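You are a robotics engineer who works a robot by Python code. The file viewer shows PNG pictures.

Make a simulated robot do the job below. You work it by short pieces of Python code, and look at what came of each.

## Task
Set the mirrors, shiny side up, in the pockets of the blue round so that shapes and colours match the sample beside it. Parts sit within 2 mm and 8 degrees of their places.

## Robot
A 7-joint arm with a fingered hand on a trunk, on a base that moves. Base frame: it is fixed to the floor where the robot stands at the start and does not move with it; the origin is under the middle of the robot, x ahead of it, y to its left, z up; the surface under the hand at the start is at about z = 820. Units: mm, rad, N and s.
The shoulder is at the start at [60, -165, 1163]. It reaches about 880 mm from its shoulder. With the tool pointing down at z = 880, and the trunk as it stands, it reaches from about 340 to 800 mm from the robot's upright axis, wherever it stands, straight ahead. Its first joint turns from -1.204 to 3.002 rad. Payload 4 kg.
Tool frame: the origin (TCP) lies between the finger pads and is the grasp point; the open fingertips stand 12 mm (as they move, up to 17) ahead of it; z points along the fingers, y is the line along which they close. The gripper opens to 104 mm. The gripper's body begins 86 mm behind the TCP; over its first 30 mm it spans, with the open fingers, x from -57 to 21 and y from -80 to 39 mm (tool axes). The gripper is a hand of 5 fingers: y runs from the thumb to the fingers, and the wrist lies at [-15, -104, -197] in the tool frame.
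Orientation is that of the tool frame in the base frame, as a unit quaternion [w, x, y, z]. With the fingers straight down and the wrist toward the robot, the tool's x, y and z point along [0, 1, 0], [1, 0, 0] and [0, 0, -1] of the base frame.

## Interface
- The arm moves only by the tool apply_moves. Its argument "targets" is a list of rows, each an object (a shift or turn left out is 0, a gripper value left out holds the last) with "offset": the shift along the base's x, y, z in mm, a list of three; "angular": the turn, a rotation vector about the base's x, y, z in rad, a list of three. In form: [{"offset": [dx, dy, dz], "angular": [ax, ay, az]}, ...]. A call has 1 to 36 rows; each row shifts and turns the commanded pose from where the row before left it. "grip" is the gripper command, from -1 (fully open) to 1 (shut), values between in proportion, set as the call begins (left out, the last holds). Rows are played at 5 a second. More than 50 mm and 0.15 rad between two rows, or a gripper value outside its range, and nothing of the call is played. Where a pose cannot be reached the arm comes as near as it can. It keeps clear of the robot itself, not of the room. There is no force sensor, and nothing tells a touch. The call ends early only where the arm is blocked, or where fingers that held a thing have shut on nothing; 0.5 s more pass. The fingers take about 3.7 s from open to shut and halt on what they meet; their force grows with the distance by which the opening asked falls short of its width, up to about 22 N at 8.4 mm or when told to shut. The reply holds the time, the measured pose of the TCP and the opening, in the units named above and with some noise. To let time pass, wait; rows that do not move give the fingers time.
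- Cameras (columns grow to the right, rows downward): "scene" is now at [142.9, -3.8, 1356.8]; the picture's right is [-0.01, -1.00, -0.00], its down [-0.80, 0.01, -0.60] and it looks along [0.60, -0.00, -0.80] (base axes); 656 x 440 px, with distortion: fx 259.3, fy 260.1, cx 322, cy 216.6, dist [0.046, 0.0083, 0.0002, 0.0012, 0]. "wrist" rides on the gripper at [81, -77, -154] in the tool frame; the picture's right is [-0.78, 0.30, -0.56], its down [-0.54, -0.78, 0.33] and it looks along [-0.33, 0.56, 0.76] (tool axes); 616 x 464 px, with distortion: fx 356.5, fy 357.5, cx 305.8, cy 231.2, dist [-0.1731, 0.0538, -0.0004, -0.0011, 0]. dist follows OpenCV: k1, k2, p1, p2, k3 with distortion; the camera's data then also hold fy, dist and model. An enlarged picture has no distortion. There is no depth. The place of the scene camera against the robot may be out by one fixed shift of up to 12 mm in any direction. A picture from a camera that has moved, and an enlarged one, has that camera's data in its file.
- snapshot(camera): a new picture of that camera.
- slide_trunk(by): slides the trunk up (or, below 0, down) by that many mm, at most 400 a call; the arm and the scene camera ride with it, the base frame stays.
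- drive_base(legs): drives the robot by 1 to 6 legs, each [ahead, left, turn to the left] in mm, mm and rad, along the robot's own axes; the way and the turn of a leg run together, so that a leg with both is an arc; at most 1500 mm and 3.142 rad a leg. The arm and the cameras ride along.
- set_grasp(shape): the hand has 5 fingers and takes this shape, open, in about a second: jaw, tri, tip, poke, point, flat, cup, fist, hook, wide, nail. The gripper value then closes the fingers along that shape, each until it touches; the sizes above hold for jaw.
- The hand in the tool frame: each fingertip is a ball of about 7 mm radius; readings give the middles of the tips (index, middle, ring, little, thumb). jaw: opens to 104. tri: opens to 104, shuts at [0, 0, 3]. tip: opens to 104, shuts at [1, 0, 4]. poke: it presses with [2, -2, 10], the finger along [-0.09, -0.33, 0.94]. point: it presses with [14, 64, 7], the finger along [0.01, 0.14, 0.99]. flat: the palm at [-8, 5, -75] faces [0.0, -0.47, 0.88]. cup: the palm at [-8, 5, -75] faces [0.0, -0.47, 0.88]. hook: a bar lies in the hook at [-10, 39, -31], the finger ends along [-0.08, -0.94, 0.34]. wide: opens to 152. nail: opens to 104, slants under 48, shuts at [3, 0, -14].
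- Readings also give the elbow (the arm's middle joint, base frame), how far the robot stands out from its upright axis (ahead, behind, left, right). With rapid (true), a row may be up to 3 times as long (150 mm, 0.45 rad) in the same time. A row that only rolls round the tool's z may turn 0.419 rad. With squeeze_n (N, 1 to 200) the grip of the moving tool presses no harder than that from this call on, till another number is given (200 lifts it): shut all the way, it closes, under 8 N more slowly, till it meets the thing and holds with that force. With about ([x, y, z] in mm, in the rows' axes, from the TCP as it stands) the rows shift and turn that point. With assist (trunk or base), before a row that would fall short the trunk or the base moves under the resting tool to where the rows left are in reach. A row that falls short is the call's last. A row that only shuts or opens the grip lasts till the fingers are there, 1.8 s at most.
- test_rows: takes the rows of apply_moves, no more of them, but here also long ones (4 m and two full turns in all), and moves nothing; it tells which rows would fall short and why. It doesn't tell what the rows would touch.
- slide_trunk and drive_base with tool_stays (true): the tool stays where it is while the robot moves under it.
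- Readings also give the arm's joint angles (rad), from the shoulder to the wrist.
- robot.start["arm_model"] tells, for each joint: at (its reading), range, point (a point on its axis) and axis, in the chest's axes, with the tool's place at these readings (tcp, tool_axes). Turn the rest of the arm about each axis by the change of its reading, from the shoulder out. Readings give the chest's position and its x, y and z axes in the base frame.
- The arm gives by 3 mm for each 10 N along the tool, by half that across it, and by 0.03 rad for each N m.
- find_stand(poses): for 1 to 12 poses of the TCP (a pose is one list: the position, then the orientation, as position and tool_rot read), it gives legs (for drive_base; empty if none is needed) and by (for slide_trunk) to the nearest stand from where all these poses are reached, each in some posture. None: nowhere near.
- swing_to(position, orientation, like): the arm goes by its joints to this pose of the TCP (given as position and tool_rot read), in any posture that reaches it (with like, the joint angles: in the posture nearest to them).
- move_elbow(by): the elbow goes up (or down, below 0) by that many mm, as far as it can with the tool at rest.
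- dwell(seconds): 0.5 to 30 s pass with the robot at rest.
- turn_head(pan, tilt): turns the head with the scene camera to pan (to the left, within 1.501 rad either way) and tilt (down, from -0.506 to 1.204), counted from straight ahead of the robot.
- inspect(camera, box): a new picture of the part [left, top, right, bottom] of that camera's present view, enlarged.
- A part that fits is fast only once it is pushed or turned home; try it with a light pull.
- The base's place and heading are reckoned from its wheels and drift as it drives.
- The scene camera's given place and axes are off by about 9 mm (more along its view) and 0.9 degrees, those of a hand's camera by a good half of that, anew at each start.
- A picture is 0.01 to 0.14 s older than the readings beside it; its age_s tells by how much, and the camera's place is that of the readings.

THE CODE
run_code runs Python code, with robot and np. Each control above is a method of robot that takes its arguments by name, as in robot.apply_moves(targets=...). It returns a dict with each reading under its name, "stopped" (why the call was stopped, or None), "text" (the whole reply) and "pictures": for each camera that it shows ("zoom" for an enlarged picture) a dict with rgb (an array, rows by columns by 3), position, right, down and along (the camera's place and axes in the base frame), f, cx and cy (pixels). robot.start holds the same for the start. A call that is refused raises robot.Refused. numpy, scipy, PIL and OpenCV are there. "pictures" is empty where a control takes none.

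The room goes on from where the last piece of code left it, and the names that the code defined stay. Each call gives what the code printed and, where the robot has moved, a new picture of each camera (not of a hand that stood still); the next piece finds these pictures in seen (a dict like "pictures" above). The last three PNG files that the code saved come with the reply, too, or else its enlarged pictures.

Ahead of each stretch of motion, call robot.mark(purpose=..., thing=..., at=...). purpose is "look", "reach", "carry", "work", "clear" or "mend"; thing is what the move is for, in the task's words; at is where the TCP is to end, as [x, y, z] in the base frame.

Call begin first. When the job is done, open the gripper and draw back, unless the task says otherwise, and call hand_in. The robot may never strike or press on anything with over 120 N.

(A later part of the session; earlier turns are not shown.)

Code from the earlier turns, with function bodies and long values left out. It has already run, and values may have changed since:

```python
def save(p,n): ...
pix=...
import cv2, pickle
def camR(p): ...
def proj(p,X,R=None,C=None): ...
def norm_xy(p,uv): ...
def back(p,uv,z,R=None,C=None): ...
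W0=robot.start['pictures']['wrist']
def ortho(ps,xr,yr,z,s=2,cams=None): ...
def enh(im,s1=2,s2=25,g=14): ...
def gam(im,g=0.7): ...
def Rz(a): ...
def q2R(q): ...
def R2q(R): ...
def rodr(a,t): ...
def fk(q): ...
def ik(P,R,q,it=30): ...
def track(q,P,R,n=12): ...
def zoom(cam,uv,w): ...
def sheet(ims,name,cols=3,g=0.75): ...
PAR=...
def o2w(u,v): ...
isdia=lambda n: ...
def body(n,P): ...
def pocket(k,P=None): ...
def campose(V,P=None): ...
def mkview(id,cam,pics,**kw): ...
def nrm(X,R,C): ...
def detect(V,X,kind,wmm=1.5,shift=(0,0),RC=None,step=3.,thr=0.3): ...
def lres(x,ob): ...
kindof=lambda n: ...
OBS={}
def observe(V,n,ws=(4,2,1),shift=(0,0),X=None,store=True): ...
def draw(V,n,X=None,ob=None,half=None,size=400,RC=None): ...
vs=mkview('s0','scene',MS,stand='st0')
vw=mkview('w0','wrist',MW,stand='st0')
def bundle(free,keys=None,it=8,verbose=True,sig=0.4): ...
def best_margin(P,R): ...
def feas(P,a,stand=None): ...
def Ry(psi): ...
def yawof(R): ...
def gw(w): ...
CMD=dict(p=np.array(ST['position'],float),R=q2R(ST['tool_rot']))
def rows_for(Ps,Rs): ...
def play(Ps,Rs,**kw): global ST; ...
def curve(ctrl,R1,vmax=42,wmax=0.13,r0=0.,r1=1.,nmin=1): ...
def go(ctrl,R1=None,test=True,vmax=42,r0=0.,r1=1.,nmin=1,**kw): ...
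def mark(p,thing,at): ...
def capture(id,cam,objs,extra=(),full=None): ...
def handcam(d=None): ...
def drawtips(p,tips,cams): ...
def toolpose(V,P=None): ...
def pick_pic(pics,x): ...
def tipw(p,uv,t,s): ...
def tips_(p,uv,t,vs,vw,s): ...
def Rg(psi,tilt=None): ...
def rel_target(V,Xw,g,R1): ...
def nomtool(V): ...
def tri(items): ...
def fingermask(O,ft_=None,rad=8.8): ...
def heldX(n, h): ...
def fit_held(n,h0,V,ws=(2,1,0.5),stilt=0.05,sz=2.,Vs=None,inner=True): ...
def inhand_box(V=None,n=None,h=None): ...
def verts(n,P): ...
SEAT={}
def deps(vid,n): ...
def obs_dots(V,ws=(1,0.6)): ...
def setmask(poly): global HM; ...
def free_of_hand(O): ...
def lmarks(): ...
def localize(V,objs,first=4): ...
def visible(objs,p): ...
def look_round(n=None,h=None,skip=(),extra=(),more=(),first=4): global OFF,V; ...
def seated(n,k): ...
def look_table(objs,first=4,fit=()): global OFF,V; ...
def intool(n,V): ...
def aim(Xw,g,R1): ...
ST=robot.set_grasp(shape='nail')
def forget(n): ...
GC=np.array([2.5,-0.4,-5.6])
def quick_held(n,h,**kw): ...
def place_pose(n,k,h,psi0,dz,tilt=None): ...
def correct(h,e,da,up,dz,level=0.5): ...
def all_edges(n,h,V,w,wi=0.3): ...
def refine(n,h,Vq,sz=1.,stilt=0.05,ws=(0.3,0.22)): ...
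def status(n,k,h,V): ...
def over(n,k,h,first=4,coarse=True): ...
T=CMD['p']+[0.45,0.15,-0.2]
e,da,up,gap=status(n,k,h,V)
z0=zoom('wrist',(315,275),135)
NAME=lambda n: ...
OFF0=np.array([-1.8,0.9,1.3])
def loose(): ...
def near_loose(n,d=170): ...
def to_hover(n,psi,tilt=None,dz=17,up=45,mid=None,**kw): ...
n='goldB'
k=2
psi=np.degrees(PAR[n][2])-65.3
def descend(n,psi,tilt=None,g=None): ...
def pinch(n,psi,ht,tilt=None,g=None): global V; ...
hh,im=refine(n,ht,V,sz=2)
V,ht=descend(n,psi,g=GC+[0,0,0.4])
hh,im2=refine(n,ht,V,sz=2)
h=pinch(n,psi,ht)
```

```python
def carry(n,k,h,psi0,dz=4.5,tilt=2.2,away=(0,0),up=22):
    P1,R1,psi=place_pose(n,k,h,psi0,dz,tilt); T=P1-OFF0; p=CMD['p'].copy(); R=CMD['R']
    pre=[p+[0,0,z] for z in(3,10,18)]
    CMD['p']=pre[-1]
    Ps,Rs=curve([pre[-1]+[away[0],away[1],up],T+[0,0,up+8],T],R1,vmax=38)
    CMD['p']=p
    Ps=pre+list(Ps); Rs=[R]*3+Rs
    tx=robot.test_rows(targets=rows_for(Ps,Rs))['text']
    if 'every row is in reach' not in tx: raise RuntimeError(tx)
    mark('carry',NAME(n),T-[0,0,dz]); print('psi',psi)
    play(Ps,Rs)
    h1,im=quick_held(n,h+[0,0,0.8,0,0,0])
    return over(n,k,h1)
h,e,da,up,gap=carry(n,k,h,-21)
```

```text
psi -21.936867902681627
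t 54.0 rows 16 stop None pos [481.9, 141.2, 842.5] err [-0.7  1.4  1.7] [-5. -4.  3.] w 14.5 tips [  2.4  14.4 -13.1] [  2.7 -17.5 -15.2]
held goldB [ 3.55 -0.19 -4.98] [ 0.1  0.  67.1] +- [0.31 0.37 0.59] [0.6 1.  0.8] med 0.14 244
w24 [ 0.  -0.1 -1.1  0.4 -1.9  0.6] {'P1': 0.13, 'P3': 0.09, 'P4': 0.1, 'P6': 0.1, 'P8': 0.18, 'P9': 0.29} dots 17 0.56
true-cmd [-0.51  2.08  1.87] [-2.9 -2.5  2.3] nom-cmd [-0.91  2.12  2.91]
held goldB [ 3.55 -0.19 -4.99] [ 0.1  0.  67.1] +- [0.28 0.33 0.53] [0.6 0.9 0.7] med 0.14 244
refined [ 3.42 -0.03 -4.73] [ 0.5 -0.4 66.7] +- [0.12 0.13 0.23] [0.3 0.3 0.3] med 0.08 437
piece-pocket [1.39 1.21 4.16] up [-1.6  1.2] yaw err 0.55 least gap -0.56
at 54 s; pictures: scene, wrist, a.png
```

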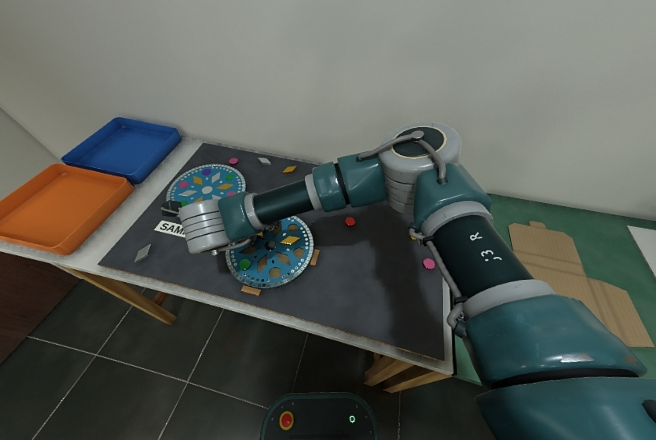

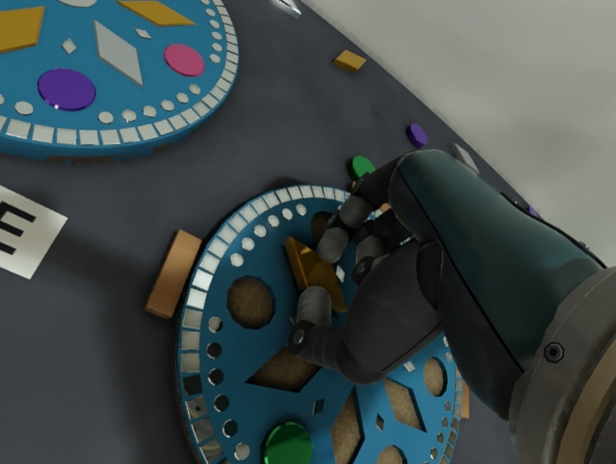

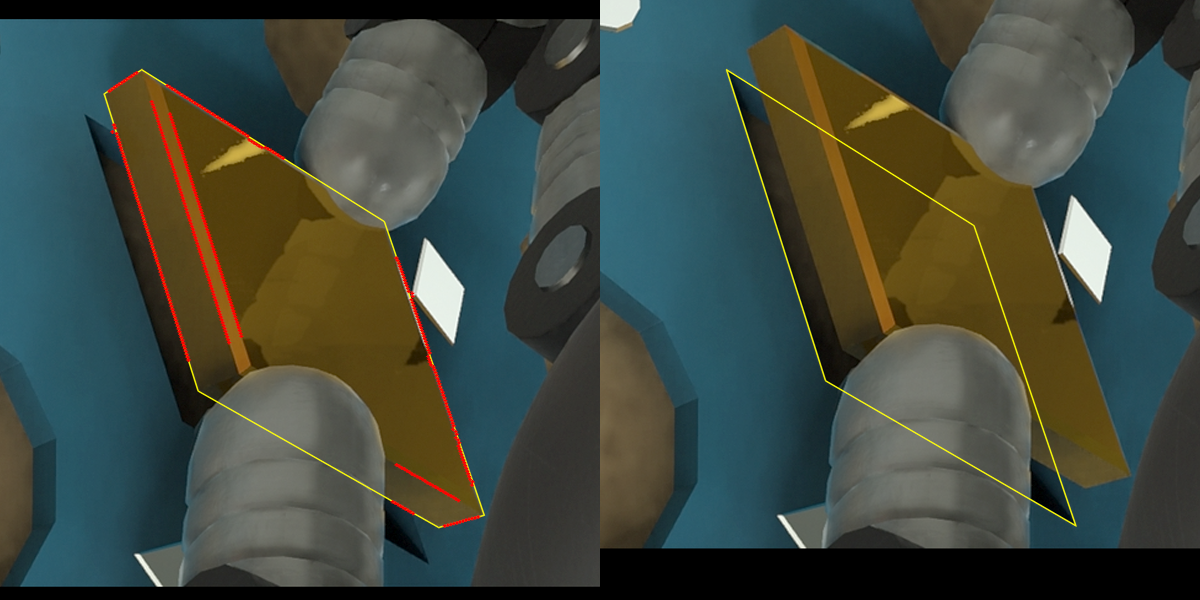

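```python
def lower(n,k,h,e,da,up,dz=0.0,level=0.4,gain=1.):
    T,R1=correct(h,np.r_[e[:2]*gain,e[2]],da,up,dz,level); p=CMD['p']
    mark('carry',NAME(n),T)
    if p[2]-T[2]>1.5: Ps=[np.r_[T[:2],T[2]+0.55*(p[2]-T[2])],T+[0,0,0.6],T,T]
    else: Ps=[T,T]
    play(Ps,[R1]*len(Ps))
    V=look_round(skip=['P%d'%k],first=2); V['pics'].append(zoom('wrist',(315,275),125))
    Vq=dict(V); Vq['pics']=V['pics'][-1:]
    h2,im=refine(n,h,Vq,ws=(0.2,0.15))
    sheet([im,draw(Vq,'P%d'%k,size=600)],'a.png')
    return status(n,k,h,V)
def release(n):
    mark('clear',NAME(n),CMD['p'])
    play([CMD['p']],[CMD['R']],grip=gw(27 if isdia(n) else 31))
    sheet([zoom('wrist',(315,275),135)],'b.png')
e,da,up,gap=lower(n,k,h,e,da,up)
if gap>0.05: release(n)
```

```text
t 54.9 rows 4 stop None pos [480.6, 141.0, 838.8] err [-0.5  2.4  2.2] [-2. -3.  1.] w 14.5 tips [  2.4  14.4 -13.1] [  2.7 -17.5 -15.2]
w25 [ 1.1  0.   0.1 -1.5  0.   1.1] {'P1': 0.13, 'P3': 0.1, 'P4': 0.08, 'P6': 0.09, 'P8': 0.18, 'P9': 0.29} dots 16 0.675
true-cmd [-0.64  2.73  1.78] [-1.  -4.5  2.7] nom-cmd [-1.83  2.89  1.57]
refined [ 3.46 -0.01 -4.83] [ 0.9  0.6 66.7] +- [0.14 0.15 0.26] [0.3 0.3 0.3] med 0.1 437
piece-pocket [-0.13  0.64 -0.08] up [-1.1  0.6] yaw err 0.02 least gap -0.13
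at 55 s; pictures: scene, wrist, a.png
```

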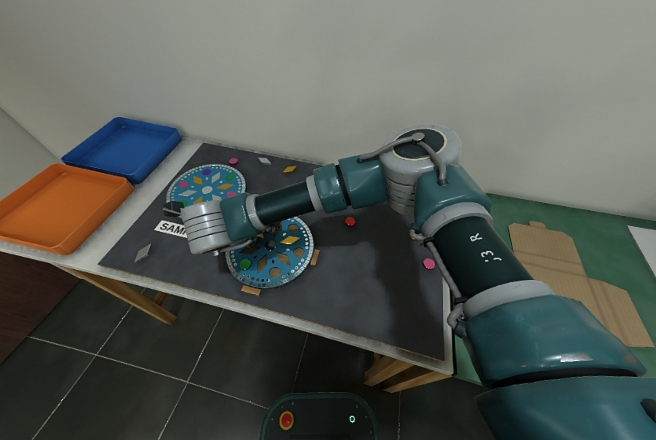

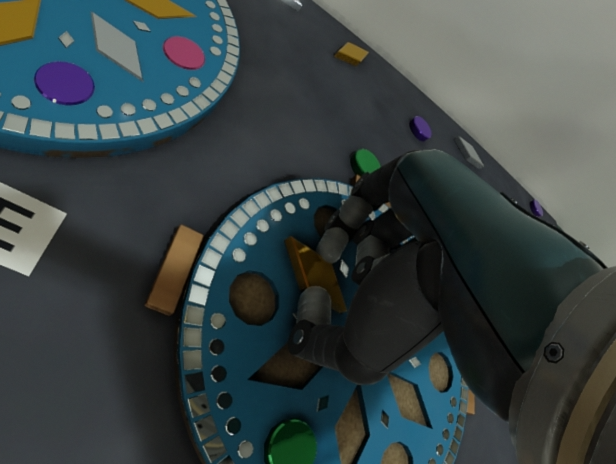

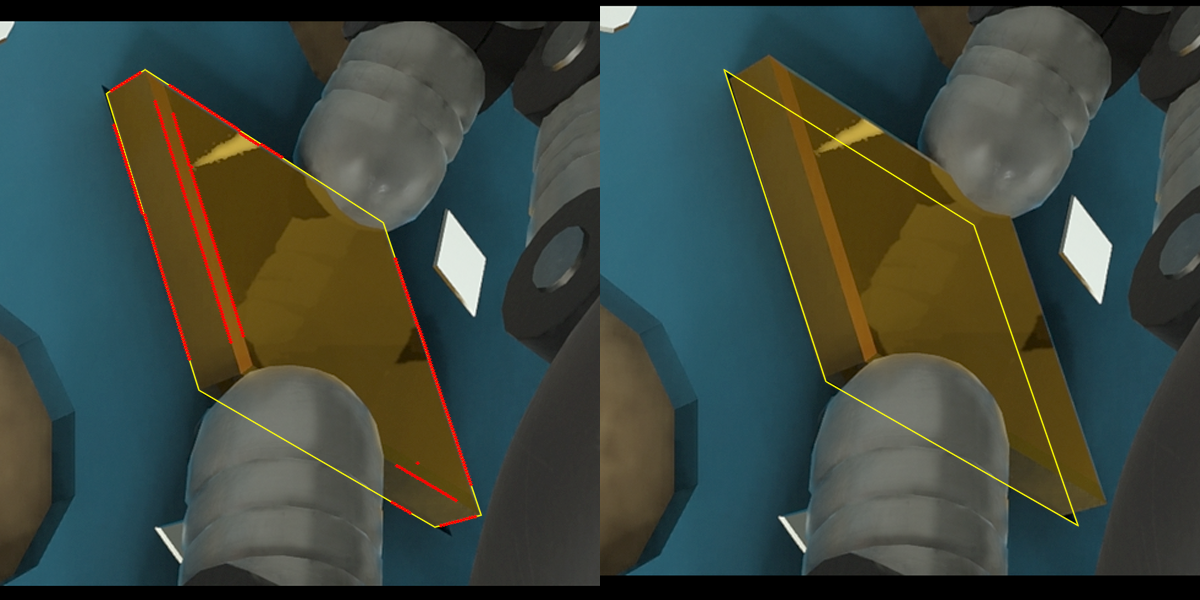

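```python
e,da,up,gap=lower(n,k,h,e,0,up,dz=-0.3,level=0,gain=0.8)
if gap>0.03: release(n)
```

```text
t 55.4 rows 2 stop None pos [480.6, 140.6, 838.4] err [-0.6  2.5  2. ] [-3. -6.  1.] w 15.4 tips [  2.4  14.4 -13.1] [  2.7 -17.5 -15.2]
w26 [ 1.   0.1 -0.  -1.5 -0.1  1.1] {'P1': 0.1, 'P3': 0.08, 'P4': 0.09, 'P6': 0.08, 'P8': 0.18, 'P9': 0.29} dots 16 0.655
true-cmd [-0.68  2.88  1.69] [-1.  -5.2  2.6] nom-cmd [-1.87  2.99  1.52]
refined [ 4.07 -0.61 -5.86] [-0.7  2.  67. ] +- [0.2  0.21 0.34] [0.4 0.4 0.4] med 0.46 413
piece-pocket [-0.08  0.28 -0.4 ] up [-1.1  0.6] yaw err 0.02 least gap 0.22
t 57.1 rows 1 stop None pos [480.9, 139.7, 837.9] err [-0.3  1.6  1.5] [ 1. -1.  3.] w 26.3 tips [  3.   18.8 -15.2] [  3.4 -20.2 -15.4]
at 57 s; pictures: scene, wrist, a.png, b.png
```

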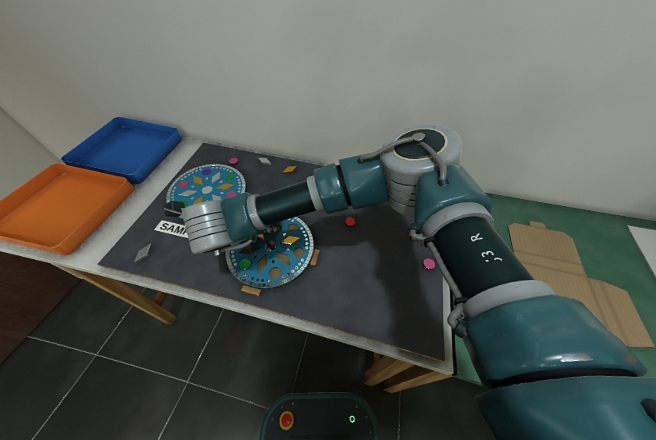

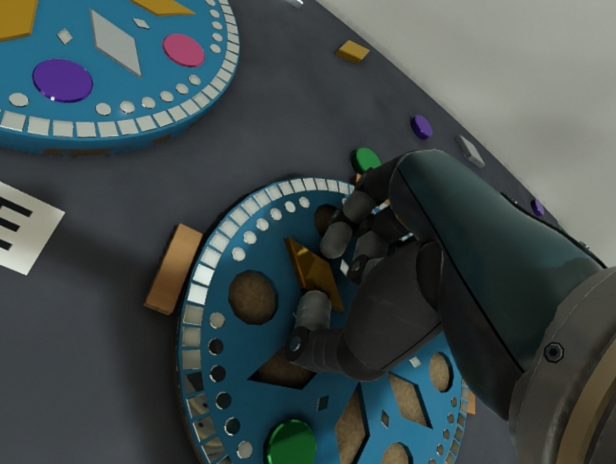

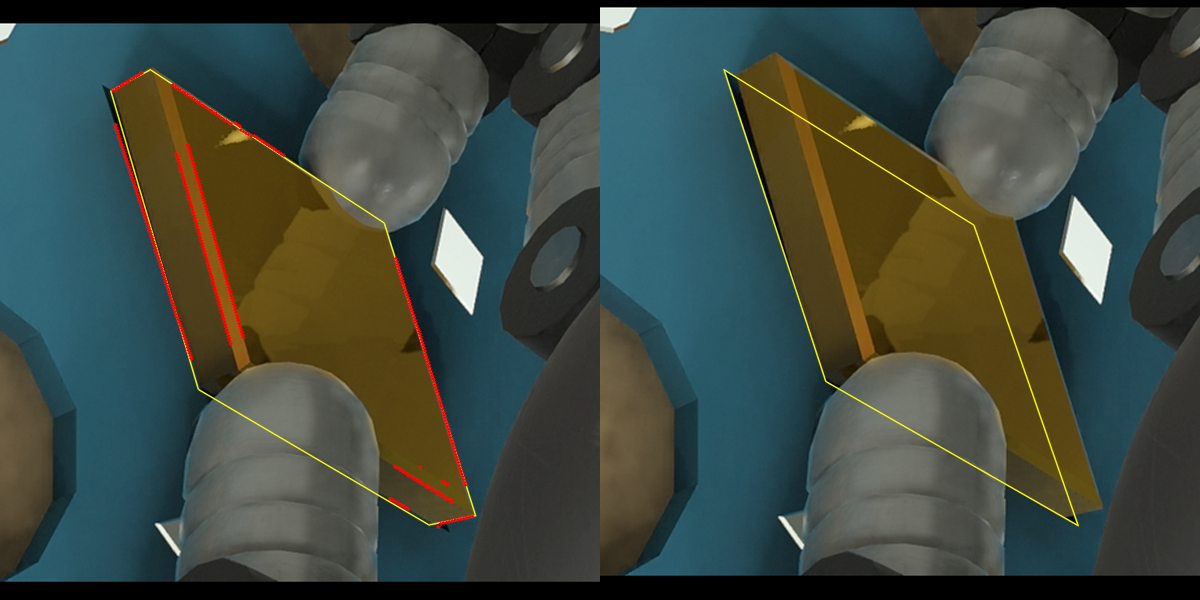

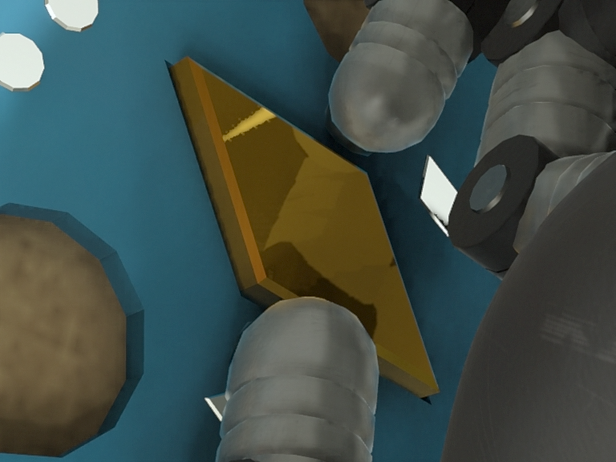

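```python
seated('goldB',2)
zm=PAR['zm'][0]
th=PAR['round'][2]; nU=np.array([np.cos(th),np.sin(th)]); nV=np.array([-np.sin(th),np.cos(th)])
def profile(V_,v,z,us):
    X=np.array([np.r_[u*nU+vv*nV,z] for vv in np.arange(v-8,v+8) for u in us]); R,C=campose(V_); x=nrm(X,R,C); p=pick_pic(V_['pics'],x.mean(0))
    uv=(x*p['f']+[p['cx'],p['cy']]).astype(np.float32)
    return cv2.remap(p['rgb'],uv[None,:,0],uv[None,:,1],cv2.INTER_LINEAR)[0].reshape(16,len(us),3).mean((0,2))
us=np.arange(690,750,2.)
print(us)
for V_ in(vs,vw):
    for v in(130,250): print(V_['id'],campose(V_)[1][:2]@nU,v,profile(V_,v,zm,us).round().astype(int))
for m in loose(): print(m,PAR[m][:2].round(),'u %.1f v %.1f'%(PAR[m][:2]@nU,PAR[m][:2]@nV),np.degrees(PAR[m][2]).round(1))
z=zoom('wrist',(375,195),130); sheet([z],'a.png',g=0.5)
```

```text
[690. 692. 694. 696. 698. 700. 702. 704. 706. 708. 710. 712. 714. 716. 718. 720. 722. 724. 726. 728. 730. 732. 734. 736. 738. 740. 742. 744. 746. 748.]
s0 136.49240372636123 130 [ 31  31  31  31  31  31  31  30  74  69  75  80  83  82  70  83  96 107 115 123 129 133 135 137 137 139 140 140 140 140]
s0 136.49240372636123 250 [ 49  50  51  51  51  51  50  48 105  99 102 104 103 102  82  92 105 117 126 134 139 141 141 142 142 141 142 142 142 142]
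w0 408.5730845908139 130 [ 35  35  35  36  35  35  35  35  60  68  68  70  71  79  86  89  79  82 116 126 130 135 145 148 151 154 156 156 156 157]
w0 408.5730845908139 250 [ 57  59  59  60  60  60  59  57 109 117 116 117 115 119 120 117  97 110 132 141 147 154 158 158 159 160 161 161 162 162]
pinkA [741. 251.] u 645.9 v 441.6 0.0
silvA [744. 160.] u 673.3 v 354.7 58.9
goldA [706.  82.] u 658.1 v 268.7 -56.3
purpA [653.   0.] u 628.5 v 176.0 0.0
silvB [660. -89.] u 659.7 v 91.8 59.0
purpB [ 628. -248.] u 671.6 v -69.7 0.0
greenB [578.  86.] u 533.1 v 238.3 0.0
red [517. -82.] u 520.2 v 60.8 0.0
yellow [ 476. -234.] u 521.4 v -97.7 0.0
pinkB [ 401. -249.] u 453.5 v -131.7 0.0
silvC [436. 394.] u 313.6 v 497.2 -21.5
at 57 s; pictures: a.png
```

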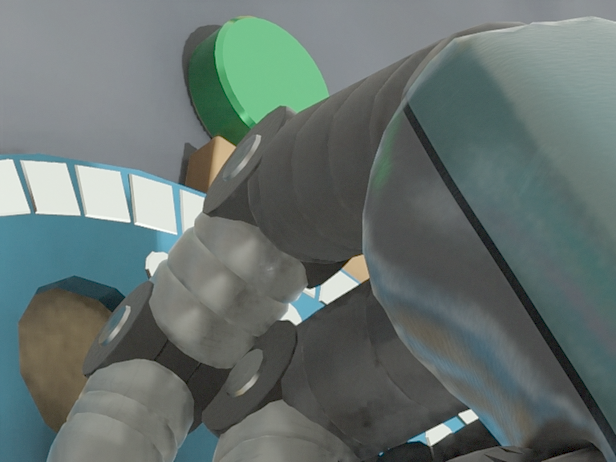

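```python
Rh,Ch=handcam()
for uv,x in(((241,157),13),((116,323),10.5),((246,371),0)):
    d=Rh@np.r_[norm_xy(z,uv)[0],1]; print(Ch+d*(x-Ch[0])/d[0])
d=Rh@np.r_[norm_xy(z,(241,157))[0],1]; assert (Ch+d*(11-Ch[0])/d[0])[1]<50
PAR['disc']=np.array([12.53,7.32,0.83,0.81])
n='goldA'; k=6; psi=np.degrees(PAR[n][2])+65.3; print(psi)
V,ht=to_hover(n,psi)
hh,im=refine(n,ht,V,sz=2); sheet([im],'b.png')
```

```text
[ 13.     45.054 -41.217]
[ 10.5    32.078 -20.452]
[  0.     25.898 -33.943]
8.96171987911979
t 59.3 rows 9 stop None pos [708.1, 77.9, 845.1] err [-0.7 -0.4  1.8] [ 5. -1. -3.] w 31.1 tips [  2.3  23.1 -13.2] [  2.  -24.3 -15.2]
w27 [ 1.5 -0.1 -1.2  1.5 -0.9  1.5] {'goldA': 0.26, 'silvA': 1.81, 'purpA': 0.58} dots 0 0.0
true-cmd [-0.61  0.47  1.04] [ 4.5 -0.1 -2.3] nom-cmd [-2.35  0.19  2.25]
in tool [ 3.05 -2.   11.11] [  1.6  -0.3 -65.2]
refined [ 3.13 -2.06 11.03] [  1.7  -0.5 -65.2] +- [0.18 0.17 0.33] [0.2 0.4 0.1] med 0.08 427
at 59 s; pictures: scene, wrist, a.png, b.png
```

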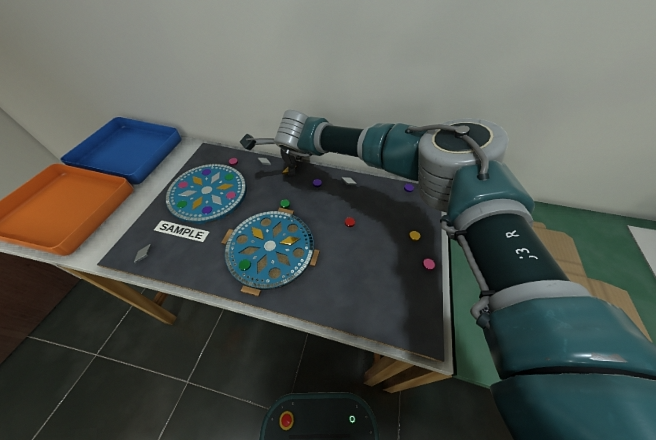

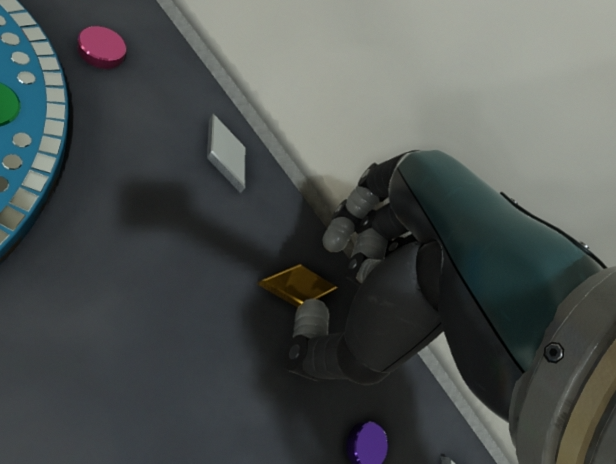

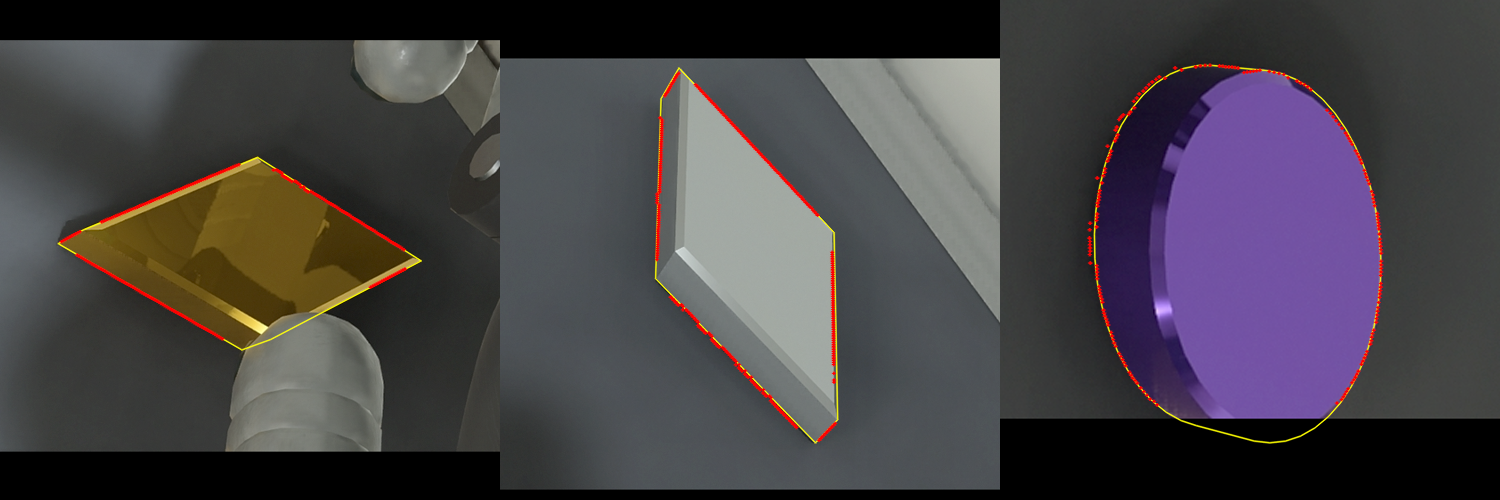

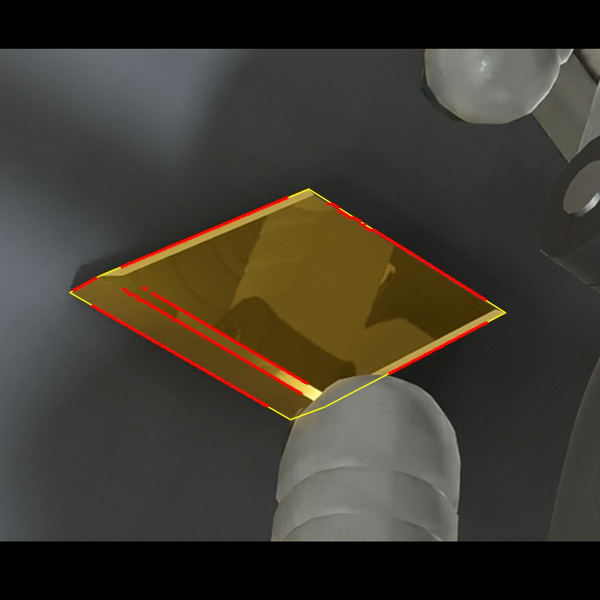

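```python
GC=np.array([2.9,-0.3,-5.6])
def take(n,psi):
    V,ht=descend(n,psi,g=GC+[0,0,0.3])
    hh,im2=refine(n,ht,V,sz=2)
    sheet([im2],'c.png')
    assert np.abs(ht[:3]-GC).max()<2.2 and abs(hh[2]-ht[2])<1.2
    h=pinch(n,psi,ht)
    assert np.abs(h[:3]-GC).max()<2 and np.abs(h[3:5]-[0.028,0]).max()<0.07 and ST['width']>13
    return h
h=take(n,psi)
h,e,da,up,gap=carry(n,k,h,50,away=(-15,0))
```

```text
t 60.4 rows 4 stop None pos [706.1, 81.2, 829.5] err [-1.5  2.9  2.6] [1. 1. 3.] w 31.1 tips [  2.3  23.1 -13.2] [  2.  -24.3 -15.2]
w28 [ 0.7 -0.1  0.1  0.1 -0.9  0. ] {'goldA': 0.19, 'silvA': 1.32, 'purpA': 0.49} dots 0 0.0
true-cmd [-0.87  2.32  0.78] [ 1.6 -0.8  2.8] nom-cmd [-1.7   2.45  0.63]
in tool [ 1.02 -0.31 -5.56] [  1.6   0.2 -65.6]
refined [ 0.91 -0.22 -5.31] [  1.8  -0.  -65.7] +- [0.16 0.15 0.25] [0.2 0.3 0.1] med 0.16 385
t 61.7 rows 4 stop None pos [705.5, 79.8, 828.8] err [-2.4  3.4  2. ] [1. 1. 3.] w 17.4 tips [  2.9  14.1 -13.8] [  2.9 -17.7 -15.3]
held goldA [ 1.56 -0.41 -6.17] [  2.3  -0.2 -65.1] +- [0.24 0.23 0.37] [0.8 0.5 0.1] med 0.09 197
psi 49.45556620012087
t 65.0 rows 14 stop None pos [404.7, 123.9, 842.2] err [-1.6  1.6  2. ] [ 4. -0. -1.] w 15.6 tips [  3.3  14.5 -13.3] [  3.2 -16.4 -15.4]
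held goldA [  7.56  -6.43 -14.8 ] [ -4.3  -3.  -66.1] +- [0.56 0.71 1.07] [2.6 0.8 0.3] med 0.19 169
w29 [ 0.8 -1.1 -1.1 -0.4 -0.7  0.4] {'P3': 0.33, 'P7': 0.05, 'P9': 0.44} dots 24 0.585
true-cmd [-1.63  0.83  0.31] [4.5 0.3 0.5] nom-cmd [-2.48  1.93  1.29]
held goldA [  7.53  -6.64 -15.29] [ -5.6  -2.6 -66.1] +- [0.32 0.5  0.74] [2.3 0.7 0.2] med 0.08 176
refined [  7.81  -6.8  -15.66] [ -6.9  -1.8 -66. ] +- [0.16 0.2  0.36] [0.2 0.6 0.2] med 0.15 227
piece-pocket [-8.96 -1.21 12.76] up [-7.2 -5.9] yaw err -1.34 least gap -7.52
at 65 s; pictures: scene, wrist, c.png, b.png, a.png
```

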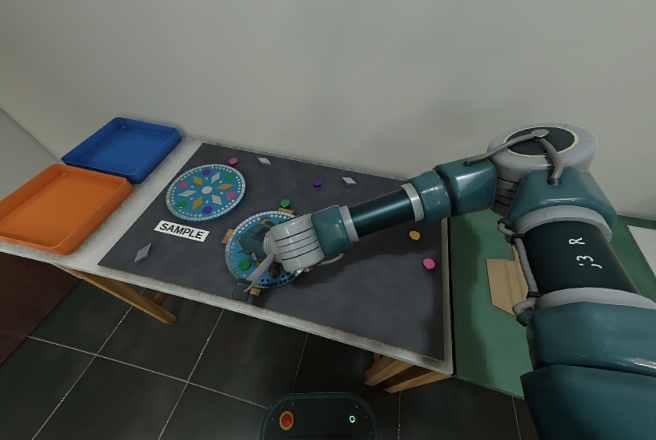

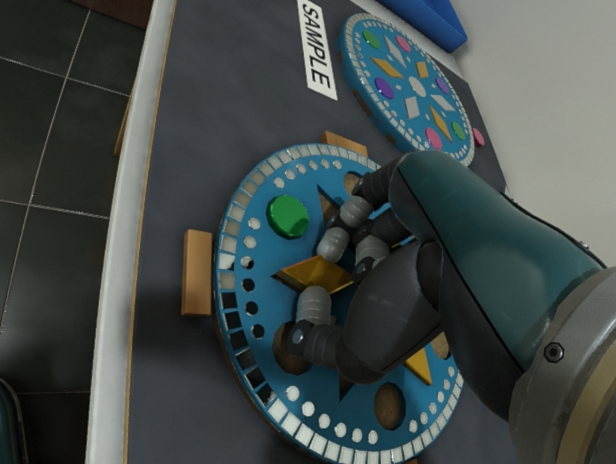

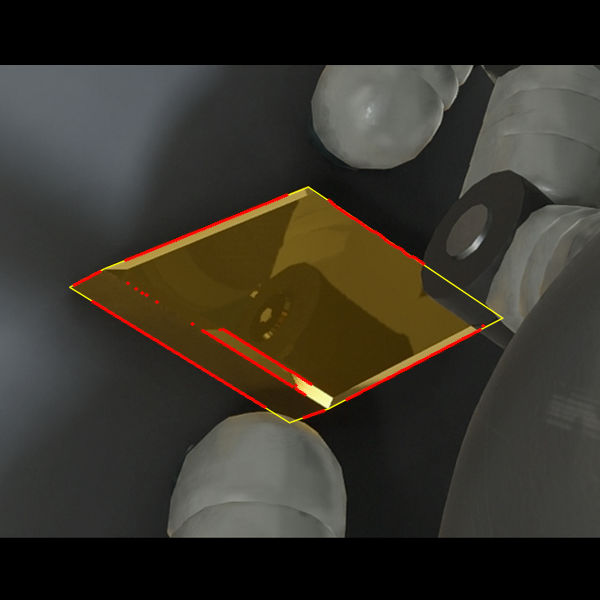

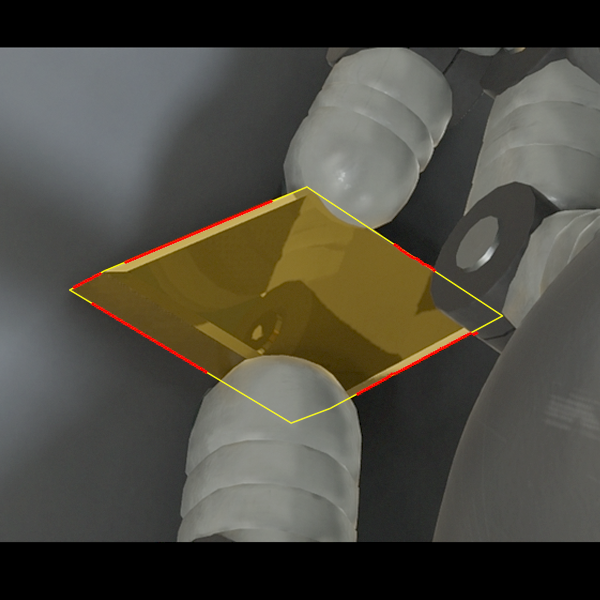

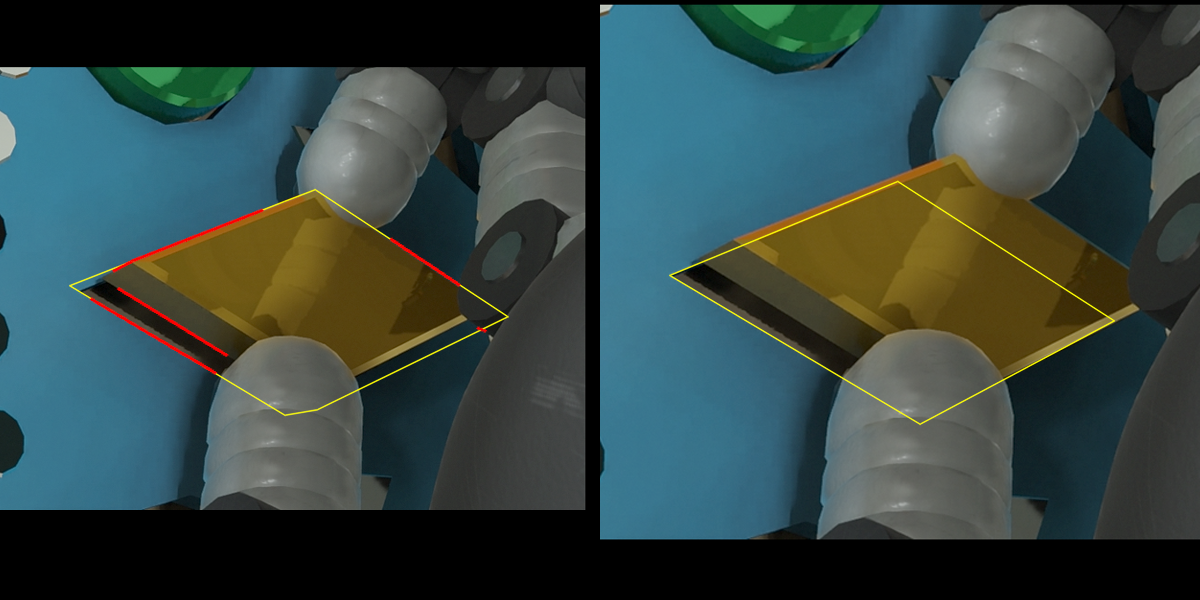

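```python
_fm=fingermask
def fingermask(O,ft_=None,rad=8.8):
    uv=proj(W0,np.c_[O,np.ones(len(O))],np.eye(3),np.zeros(3))
    return _fm(O,ft_,rad)&(np.hypot(uv[:,0]-362,uv[:,1]-270)>17)
def all_edges(n,h,V,w,wi=0.3):
    RC=handcam(); X=heldX(n,h); k=len(X)//3; ft_=np.array(V['st']['fingertips'])
    ob=detect(V,X,'hull',w,RC=RC,thr=0.5); m=fingermask(ob[2],ft_,8.6); ob=tuple(a[m] for a in ob)
    x=nrm(X,*RC); xt=x[2*k:].mean(0); dn=x[:k].mean(0)-xt; dn/=np.linalg.norm(dn)
    for off in((k,2*k) if wi else ()):
        o2=detect(V,X[off:off+k],'hull',wi,RC=RC,thr=0.95)
        if o2 is None: continue
        e=x[o2[1]+off]-x[o2[0]+off]; nn=e[:,::-1]*[1,-1]/np.linalg.norm(e,axis=1)[:,None]; nn*=np.sign(((o2[2]-xt)*nn).sum(1))[:,None]
        m=fingermask(o2[2],ft_,8.6)&(nn@dn>(0.2 if off==k else -0.3))
        ob=(np.r_[ob[0],o2[0][m]+off],np.r_[ob[1],o2[1][m]+off],np.r_[ob[2],o2[2][m]])
    return ob
def held_now(n,h0,Vq):
    h,_=fit_held(n,h0,Vq,ws=(0.9,0.5,0.3),inner=False,sz=0.15,stilt=0.015)
    return refine(n,h,Vq,sz=0.6)
hp=np.r_[1.56,-0.41,-6.17,np.radians([2.3,-0.2,-65.1])]
Vq=dict(V); Vq['pics']=V['pics'][-1:]
h,im=held_now(n,hp+[0,0,0.9,0,0,0],Vq); e,da,up,gap=status(n,k,h,V); sheet([im],'a.png')
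```

```text
held goldA [ 1.65  0.2  -5.36] [  1.5  -1.1 -66.1] +- [0.11 0.09 0.14] [0.6 0.4 0.1] med 0.11 190
refined [ 1.82  0.16 -5.5 ] [  0.6  -0.6 -66. ] +- [0.18 0.15 0.26] [0.2 0.4 0.1] med 0.09 363
piece-pocket [0.37 0.53 2.87] up [-1.5 -1.1] yaw err -0.93 least gap -0.29
at 65 s; pictures: a.png
```

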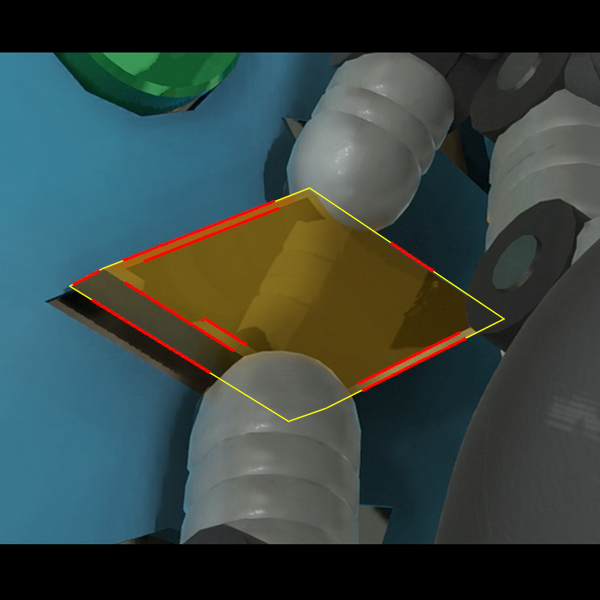

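```python
def over(n,k,h,first=4):
    V=look_round(skip=['P%d'%k],first=first); V['pics'].append(zoom('wrist',(315,275),125))
    Vq=dict(V); Vq['pics']=V['pics'][-1:]
    h,im=held_now(n,h,Vq)
    sheet([im,draw(Vq,'P%d'%k,size=600)],'a.png')
    return (h,)+status(n,k,h,V)
def carry(n,k,h,psi0,dz=5,tilt=2.2,away=(0,0),up=22):
    P1,R1,psi=place_pose(n,k,h,psi0,dz,tilt); T=P1-OFF0; p=CMD['p'].copy(); R=CMD['R']
    pre=[p+[0,0,z] for z in(3,10,18)]
    CMD['p']=pre[-1]
    Ps,Rs=curve([pre[-1]+[away[0],away[1],up],T+[0,0,up+8],T],R1,vmax=38,r0=0.12 if any(away) else 0.)
    CMD['p']=p
    Ps=pre+list(Ps); Rs=[R]*3+Rs
    tx=robot.test_rows(targets=rows_for(Ps,Rs))['text']
    if 'every row is in reach' not in tx: raise RuntimeError(tx)
    mark('carry',NAME(n),T-[0,0,dz]); print('psi',psi)
    play(Ps,Rs)
    return over(n,k,h+[0,0,0.8,-0.015,0,0])
def setdown(n,k,h,e,da,up):
    e,da,up,gap=lower(n,k,h,e,da,up,dz=0.4)
    if gap<0.05: e,da,up,gap=lower(n,k,h,e,da if abs(da)>0.006 else 0,up,dz=0.2,level=0,gain=0.8)
    if gap>0.0: release(n)
    return e,da,up,gap
e,da,up,gap=setdown(n,k,h,e,da,up)
```

```text
t 66.0 rows 4 stop None pos [405.9, 123.0, 839.6] err [0.  1.3 1.9] [ 6. -2.  2.] w 15.6 tips [  3.3  14.5 -13.3] [  3.2 -16.4 -15.4]
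w30 [ 0.5 -0.   0.  -0.9 -0.  -0. ] {'P3': 0.26, 'P7': 0.06, 'P9': 0.39} dots 24 0.5549999999999999
true-cmd [-1.03  1.1   1.56] [ 5.  -0.5  1.2] nom-cmd [-1.53  1.26  1.56]
refined [ 1.82  0.18 -5.48] [  0.5  -0.6 -66. ] +- [0.19 0.17 0.28] [0.2 0.4 0.1] med 0.08 362
piece-pocket [0.59 0.26 1.64] up [-0.9 -0.7] yaw err 0.05 least gap -0.07
t 66.6 rows 2 stop None pos [405.0, 124.1, 839.9] err [-0.4  2.6  3.6] [ 6. -2.  2.] w 15.6 tips [  3.3  14.5 -13.3] [  3.2 -16.4 -15.4]
w31 [ 0.4 -1.  -0.6  1.   0.7  0.3] {'P3': 0.23, 'P7': 0.06, 'P9': 0.39, 'P11': 0.11} dots 24 0.515
true-cmd [-0.68  1.55  1.63] [ 5.1 -0.7  1.3] nom-cmd [-1.    2.37  2.3 ]
refined [ 1.87  0.12 -5.59] [  0.5  -0.5 -66. ] +- [0.19 0.17 0.29] [0.2 0.4 0.1] med 0.06 347
piece-pocket [0.47 0.5  0.27] up [-0.9 -0.7] yaw err 0.06 least gap -0.17
at 67 s; pictures: scene, wrist, a.png
```

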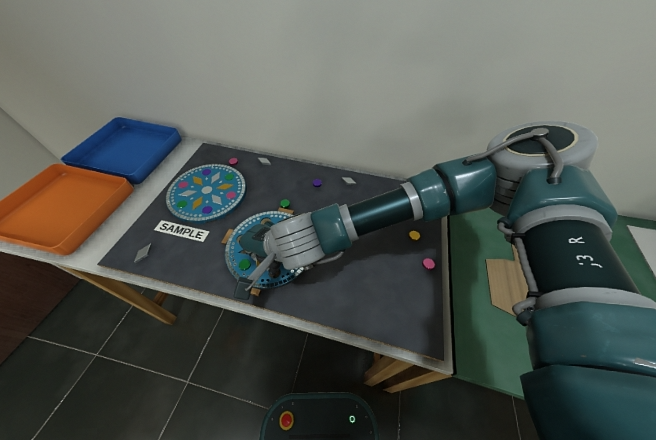

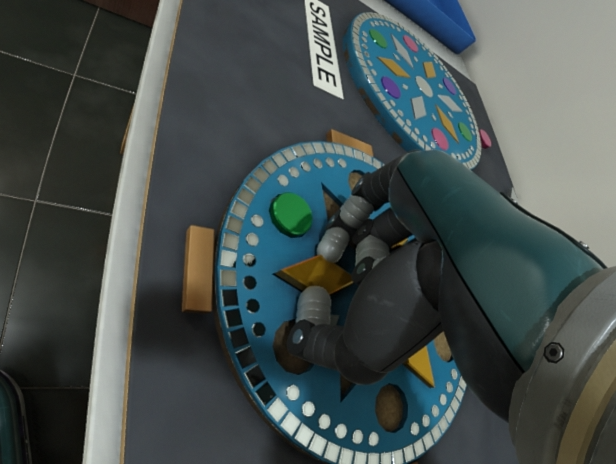

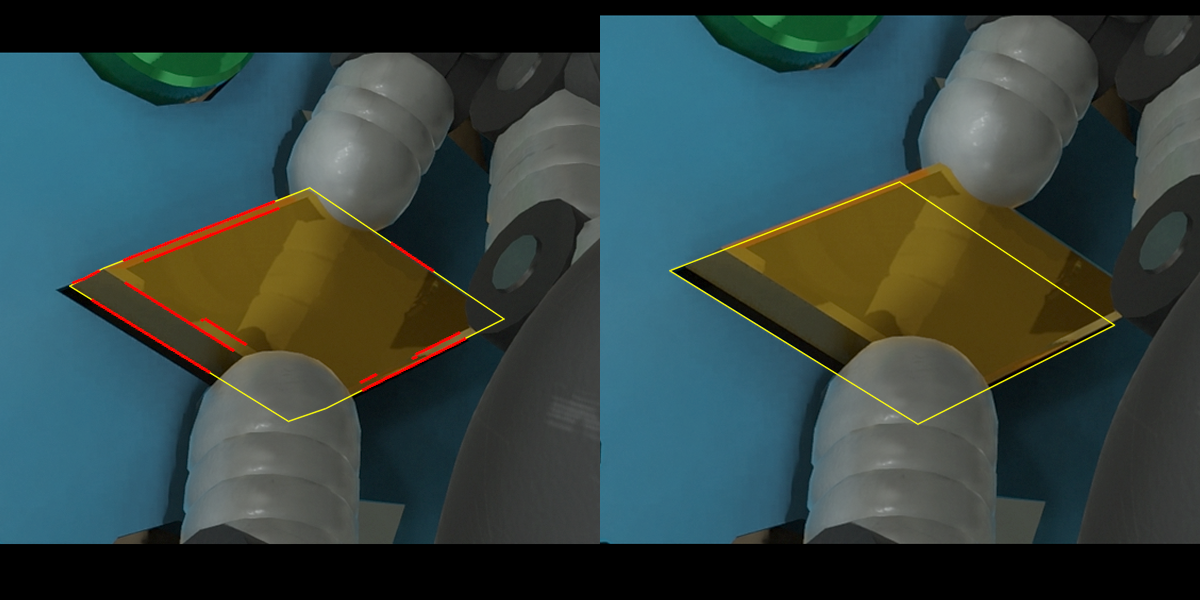

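```python
e,da,up,gap=lower(n,k,h,e,0,up,dz=0.1,level=0,gain=0.8)
if gap>0.0: release(n)
```

```text
t 67.2 rows 2 stop None pos [402.4, 123.5, 837.5] err [-2.6  2.4  1.4] [ 6. -2.  2.] w 15.6 tips [  3.3  14.5 -13.3] [  3.2 -16.4 -15.4]
w32 [ 1.  -1.2 -0.7 -1.4  0.  -0.3] {'P7': 0.07, 'P9': 0.37, 'P11': 0.14} dots 24 0.485
true-cmd [-0.43  1.38  1.77] [ 5.  -0.2  1.1] nom-cmd [-1.41  2.86  2.46]
refined [ 2.25 -0.16 -6.1 ] [  0.5  -0.6 -66.2] +- [0.23 0.2  0.34] [0.2 0.5 0.1] med 0.23 350
piece-pocket [ 0.34 -0.07  0.24] up [-0.9 -0.7] yaw err 0.05 least gap 0.34
t 68.7 rows 1 stop None pos [402.5, 123.2, 837.4] err [-2.5  2.1  1.3] [ 6. -2.  2.] w 29.6 tips [  1.2  19.2 -13.6] [  2.4 -24.2 -14.6]
at 69 s; pictures: scene, wrist, a.png, b.png
```

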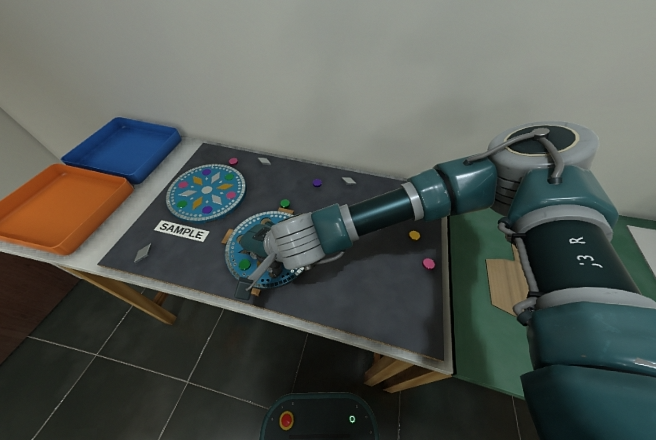

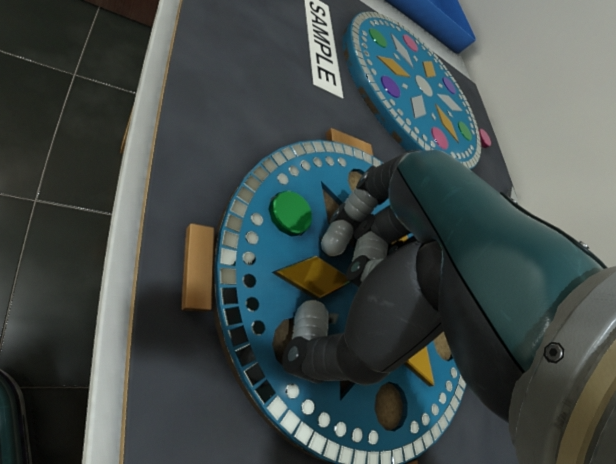

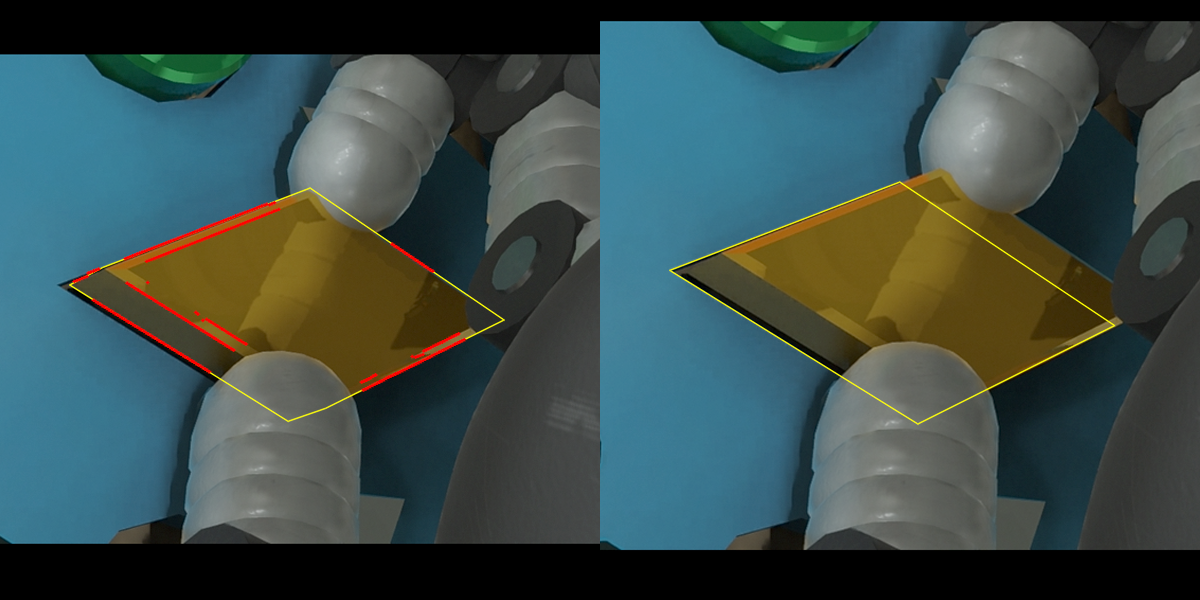

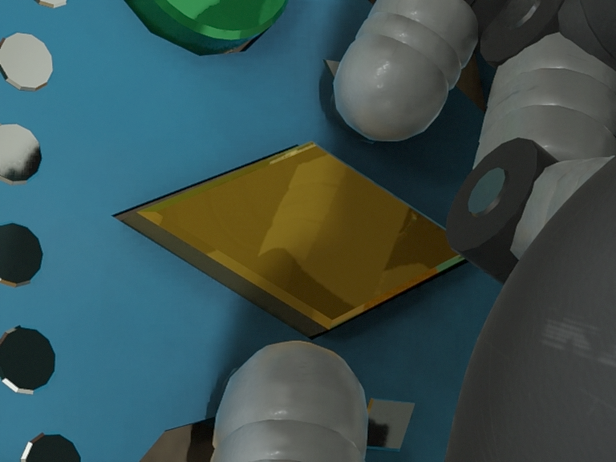

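```python
seated('goldA',6)
def offat(psi): return np.array([np.interp(psi,[-70,-21,45],[0.5,-0.6,-1.4]),np.interp(psi,[-70,-21,45],[2.5,2.6,1.0]),1.55])
def carry(n,k,h,psi0,dz=4.3,tilt=2.4,away=(0,0),up=22):
    P1,R1,psi=place_pose(n,k,h,psi0,dz,tilt); T=P1-offat(psi); p=CMD['p'].copy(); R=CMD['R']
    pre=[p+[0,0,z] for z in(3,10,18)]
    CMD['p']=pre[-1]
    Ps,Rs=curve([pre[-1]+[away[0],away[1],up],T+[0,0,up+8],T+[0,0,up],T+[0,0,2]],R1,vmax=38,r0=0.1 if any(away) else 0.,r1=0.85)
    CMD['p']=p
    Ps=pre+list(Ps)+[T]; Rs=[R]*3+Rs+[R1]
    tx=robot.test_rows(targets=rows_for(Ps,Rs))['text']
    if 'every row is in reach' not in tx: raise RuntimeError(tx)
    mark('carry',NAME(n),T-[0,0,dz]); print('psi',psi)
    play(Ps,Rs)
    return over(n,k,h+[0,0,0.8,-0.015,0,0])
def check_hover(n,ht,V):
    hh,im=refine(n,ht,V,sz=2); sheet([im],'b.png')
    assert np.abs(hh[:3]-ht[:3]).max()<1.0 and np.abs(ht[:3]-GC-[0,0,17]).max()<6
n='silvB'; k=8; psi=np.degrees(PAR[n][2])-65.3; print(psi)
V,ht=to_hover(n,psi); check_hover(n,ht,V)
h=take(n,psi)
h,e,da,up,gap=carry(n,k,h,-21,away=(-15,0))
```

```text
-6.268385785579952
t 71.8 rows 12 stop None pos [660.1, -90.7, 843.5] err [-1.8  2.3  0.2] [ 0.  1. -1.] w 30.3 tips [  2.   21.8 -13.7] [  1.9 -22.9 -15.4]
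w33 [ 0.9 -0.2 -0.5 -0.6 -0.6  4. ] {'silvB': 0.27, 'purpA': 0.51} dots 0 0.0
true-cmd [-0.94  2.24 -0.27] [-1.8  0.   2.4] nom-cmd [-2.33  2.17  0.17]
in tool [ 1.5  -1.43  9.8 ] [ 1.6  0.1 65.2]
refined [ 1.32 -1.32 10.1 ] [ 1.8 -0.1 64.9] +- [0.11 0.13 0.22] [0.3 0.3 0.3] med 0.17 421
t 73.1 rows 4 stop None pos [659.5, -91.2, 829.0] err [-1.6  3.2  0.8] [-2.  1.  1.] w 30.3 tips [  2.   21.8 -13.7] [  1.9 -22.9 -15.4]
w34 [ 0.7 -0.   0.3  0.2 -0.3  0.2] {'silvB': 0.2, 'purpA': 0.54} dots 0 0.0
true-cmd [-0.96  2.74  0.21] [ 0.5 -1.2  1.8] nom-cmd [-1.68  2.72 -0.06]
in tool [ 2.42 -0.24 -4.82] [ 1.7 -0.1 65.3]
refined [ 2.33 -0.16 -4.67] [ 1.6 -0.  65.4] +- [0.11 0.11 0.18] [0.2 0.2 0.2] med 0.12 630
t 74.8 rows 4 stop None pos [659.4, -94.0, 829.3] err [-1.7  0.9  1.9] [-2.  1.  1.] w 15.8 tips [  3.3  15.2 -13.2] [  2.9 -16.4 -15.4]
held silvB [ 2.81  0.2  -5.55] [ 1.8 -0.  66.3] +- [0.25 0.29 0.46] [0.5 0.8 0.6] med 0.08 243
psi -21.942031240339134
t 78.1 rows 15 stop None pos [414.1, 74.2, 843.2] err [0.  1.2 2.8] [-2.  1.  3.] w 15.7 tips [  3.3  15.2 -13.2] [  2.9 -16.4 -15.4]
w35 [0.4 0.3 1.3 1.2 0.9 0.9] {'P0': 0.1, 'P1': 0.18, 'P3': 0.13, 'P4': 0.13, 'P7': 0.26, 'P11': 0.23} dots 25 0.58
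true-cmd [-0.53  2.56  1.29] [-0.9  1.   3. ] nom-cmd [-0.94  2.07  0.21]
held silvB [ 2.6   0.59 -4.89] [ 1.6 -1.5 65.1] +- [0.08 0.09 0.14] [0.4 0.4 0.3] med 0.14 242
refined [ 2.89  0.23 -5.46] [ 1.2 -0.7 65.7] +- [0.11 0.11 0.19] [0.3 0.3 0.3] med 0.08 460
piece-pocket [0.12 0.03 3.94] up [-0.8  1.2] yaw err -0.41 least gap 0.28
at 78 s; pictures: scene, wrist, c.png, b.png, a.png
```

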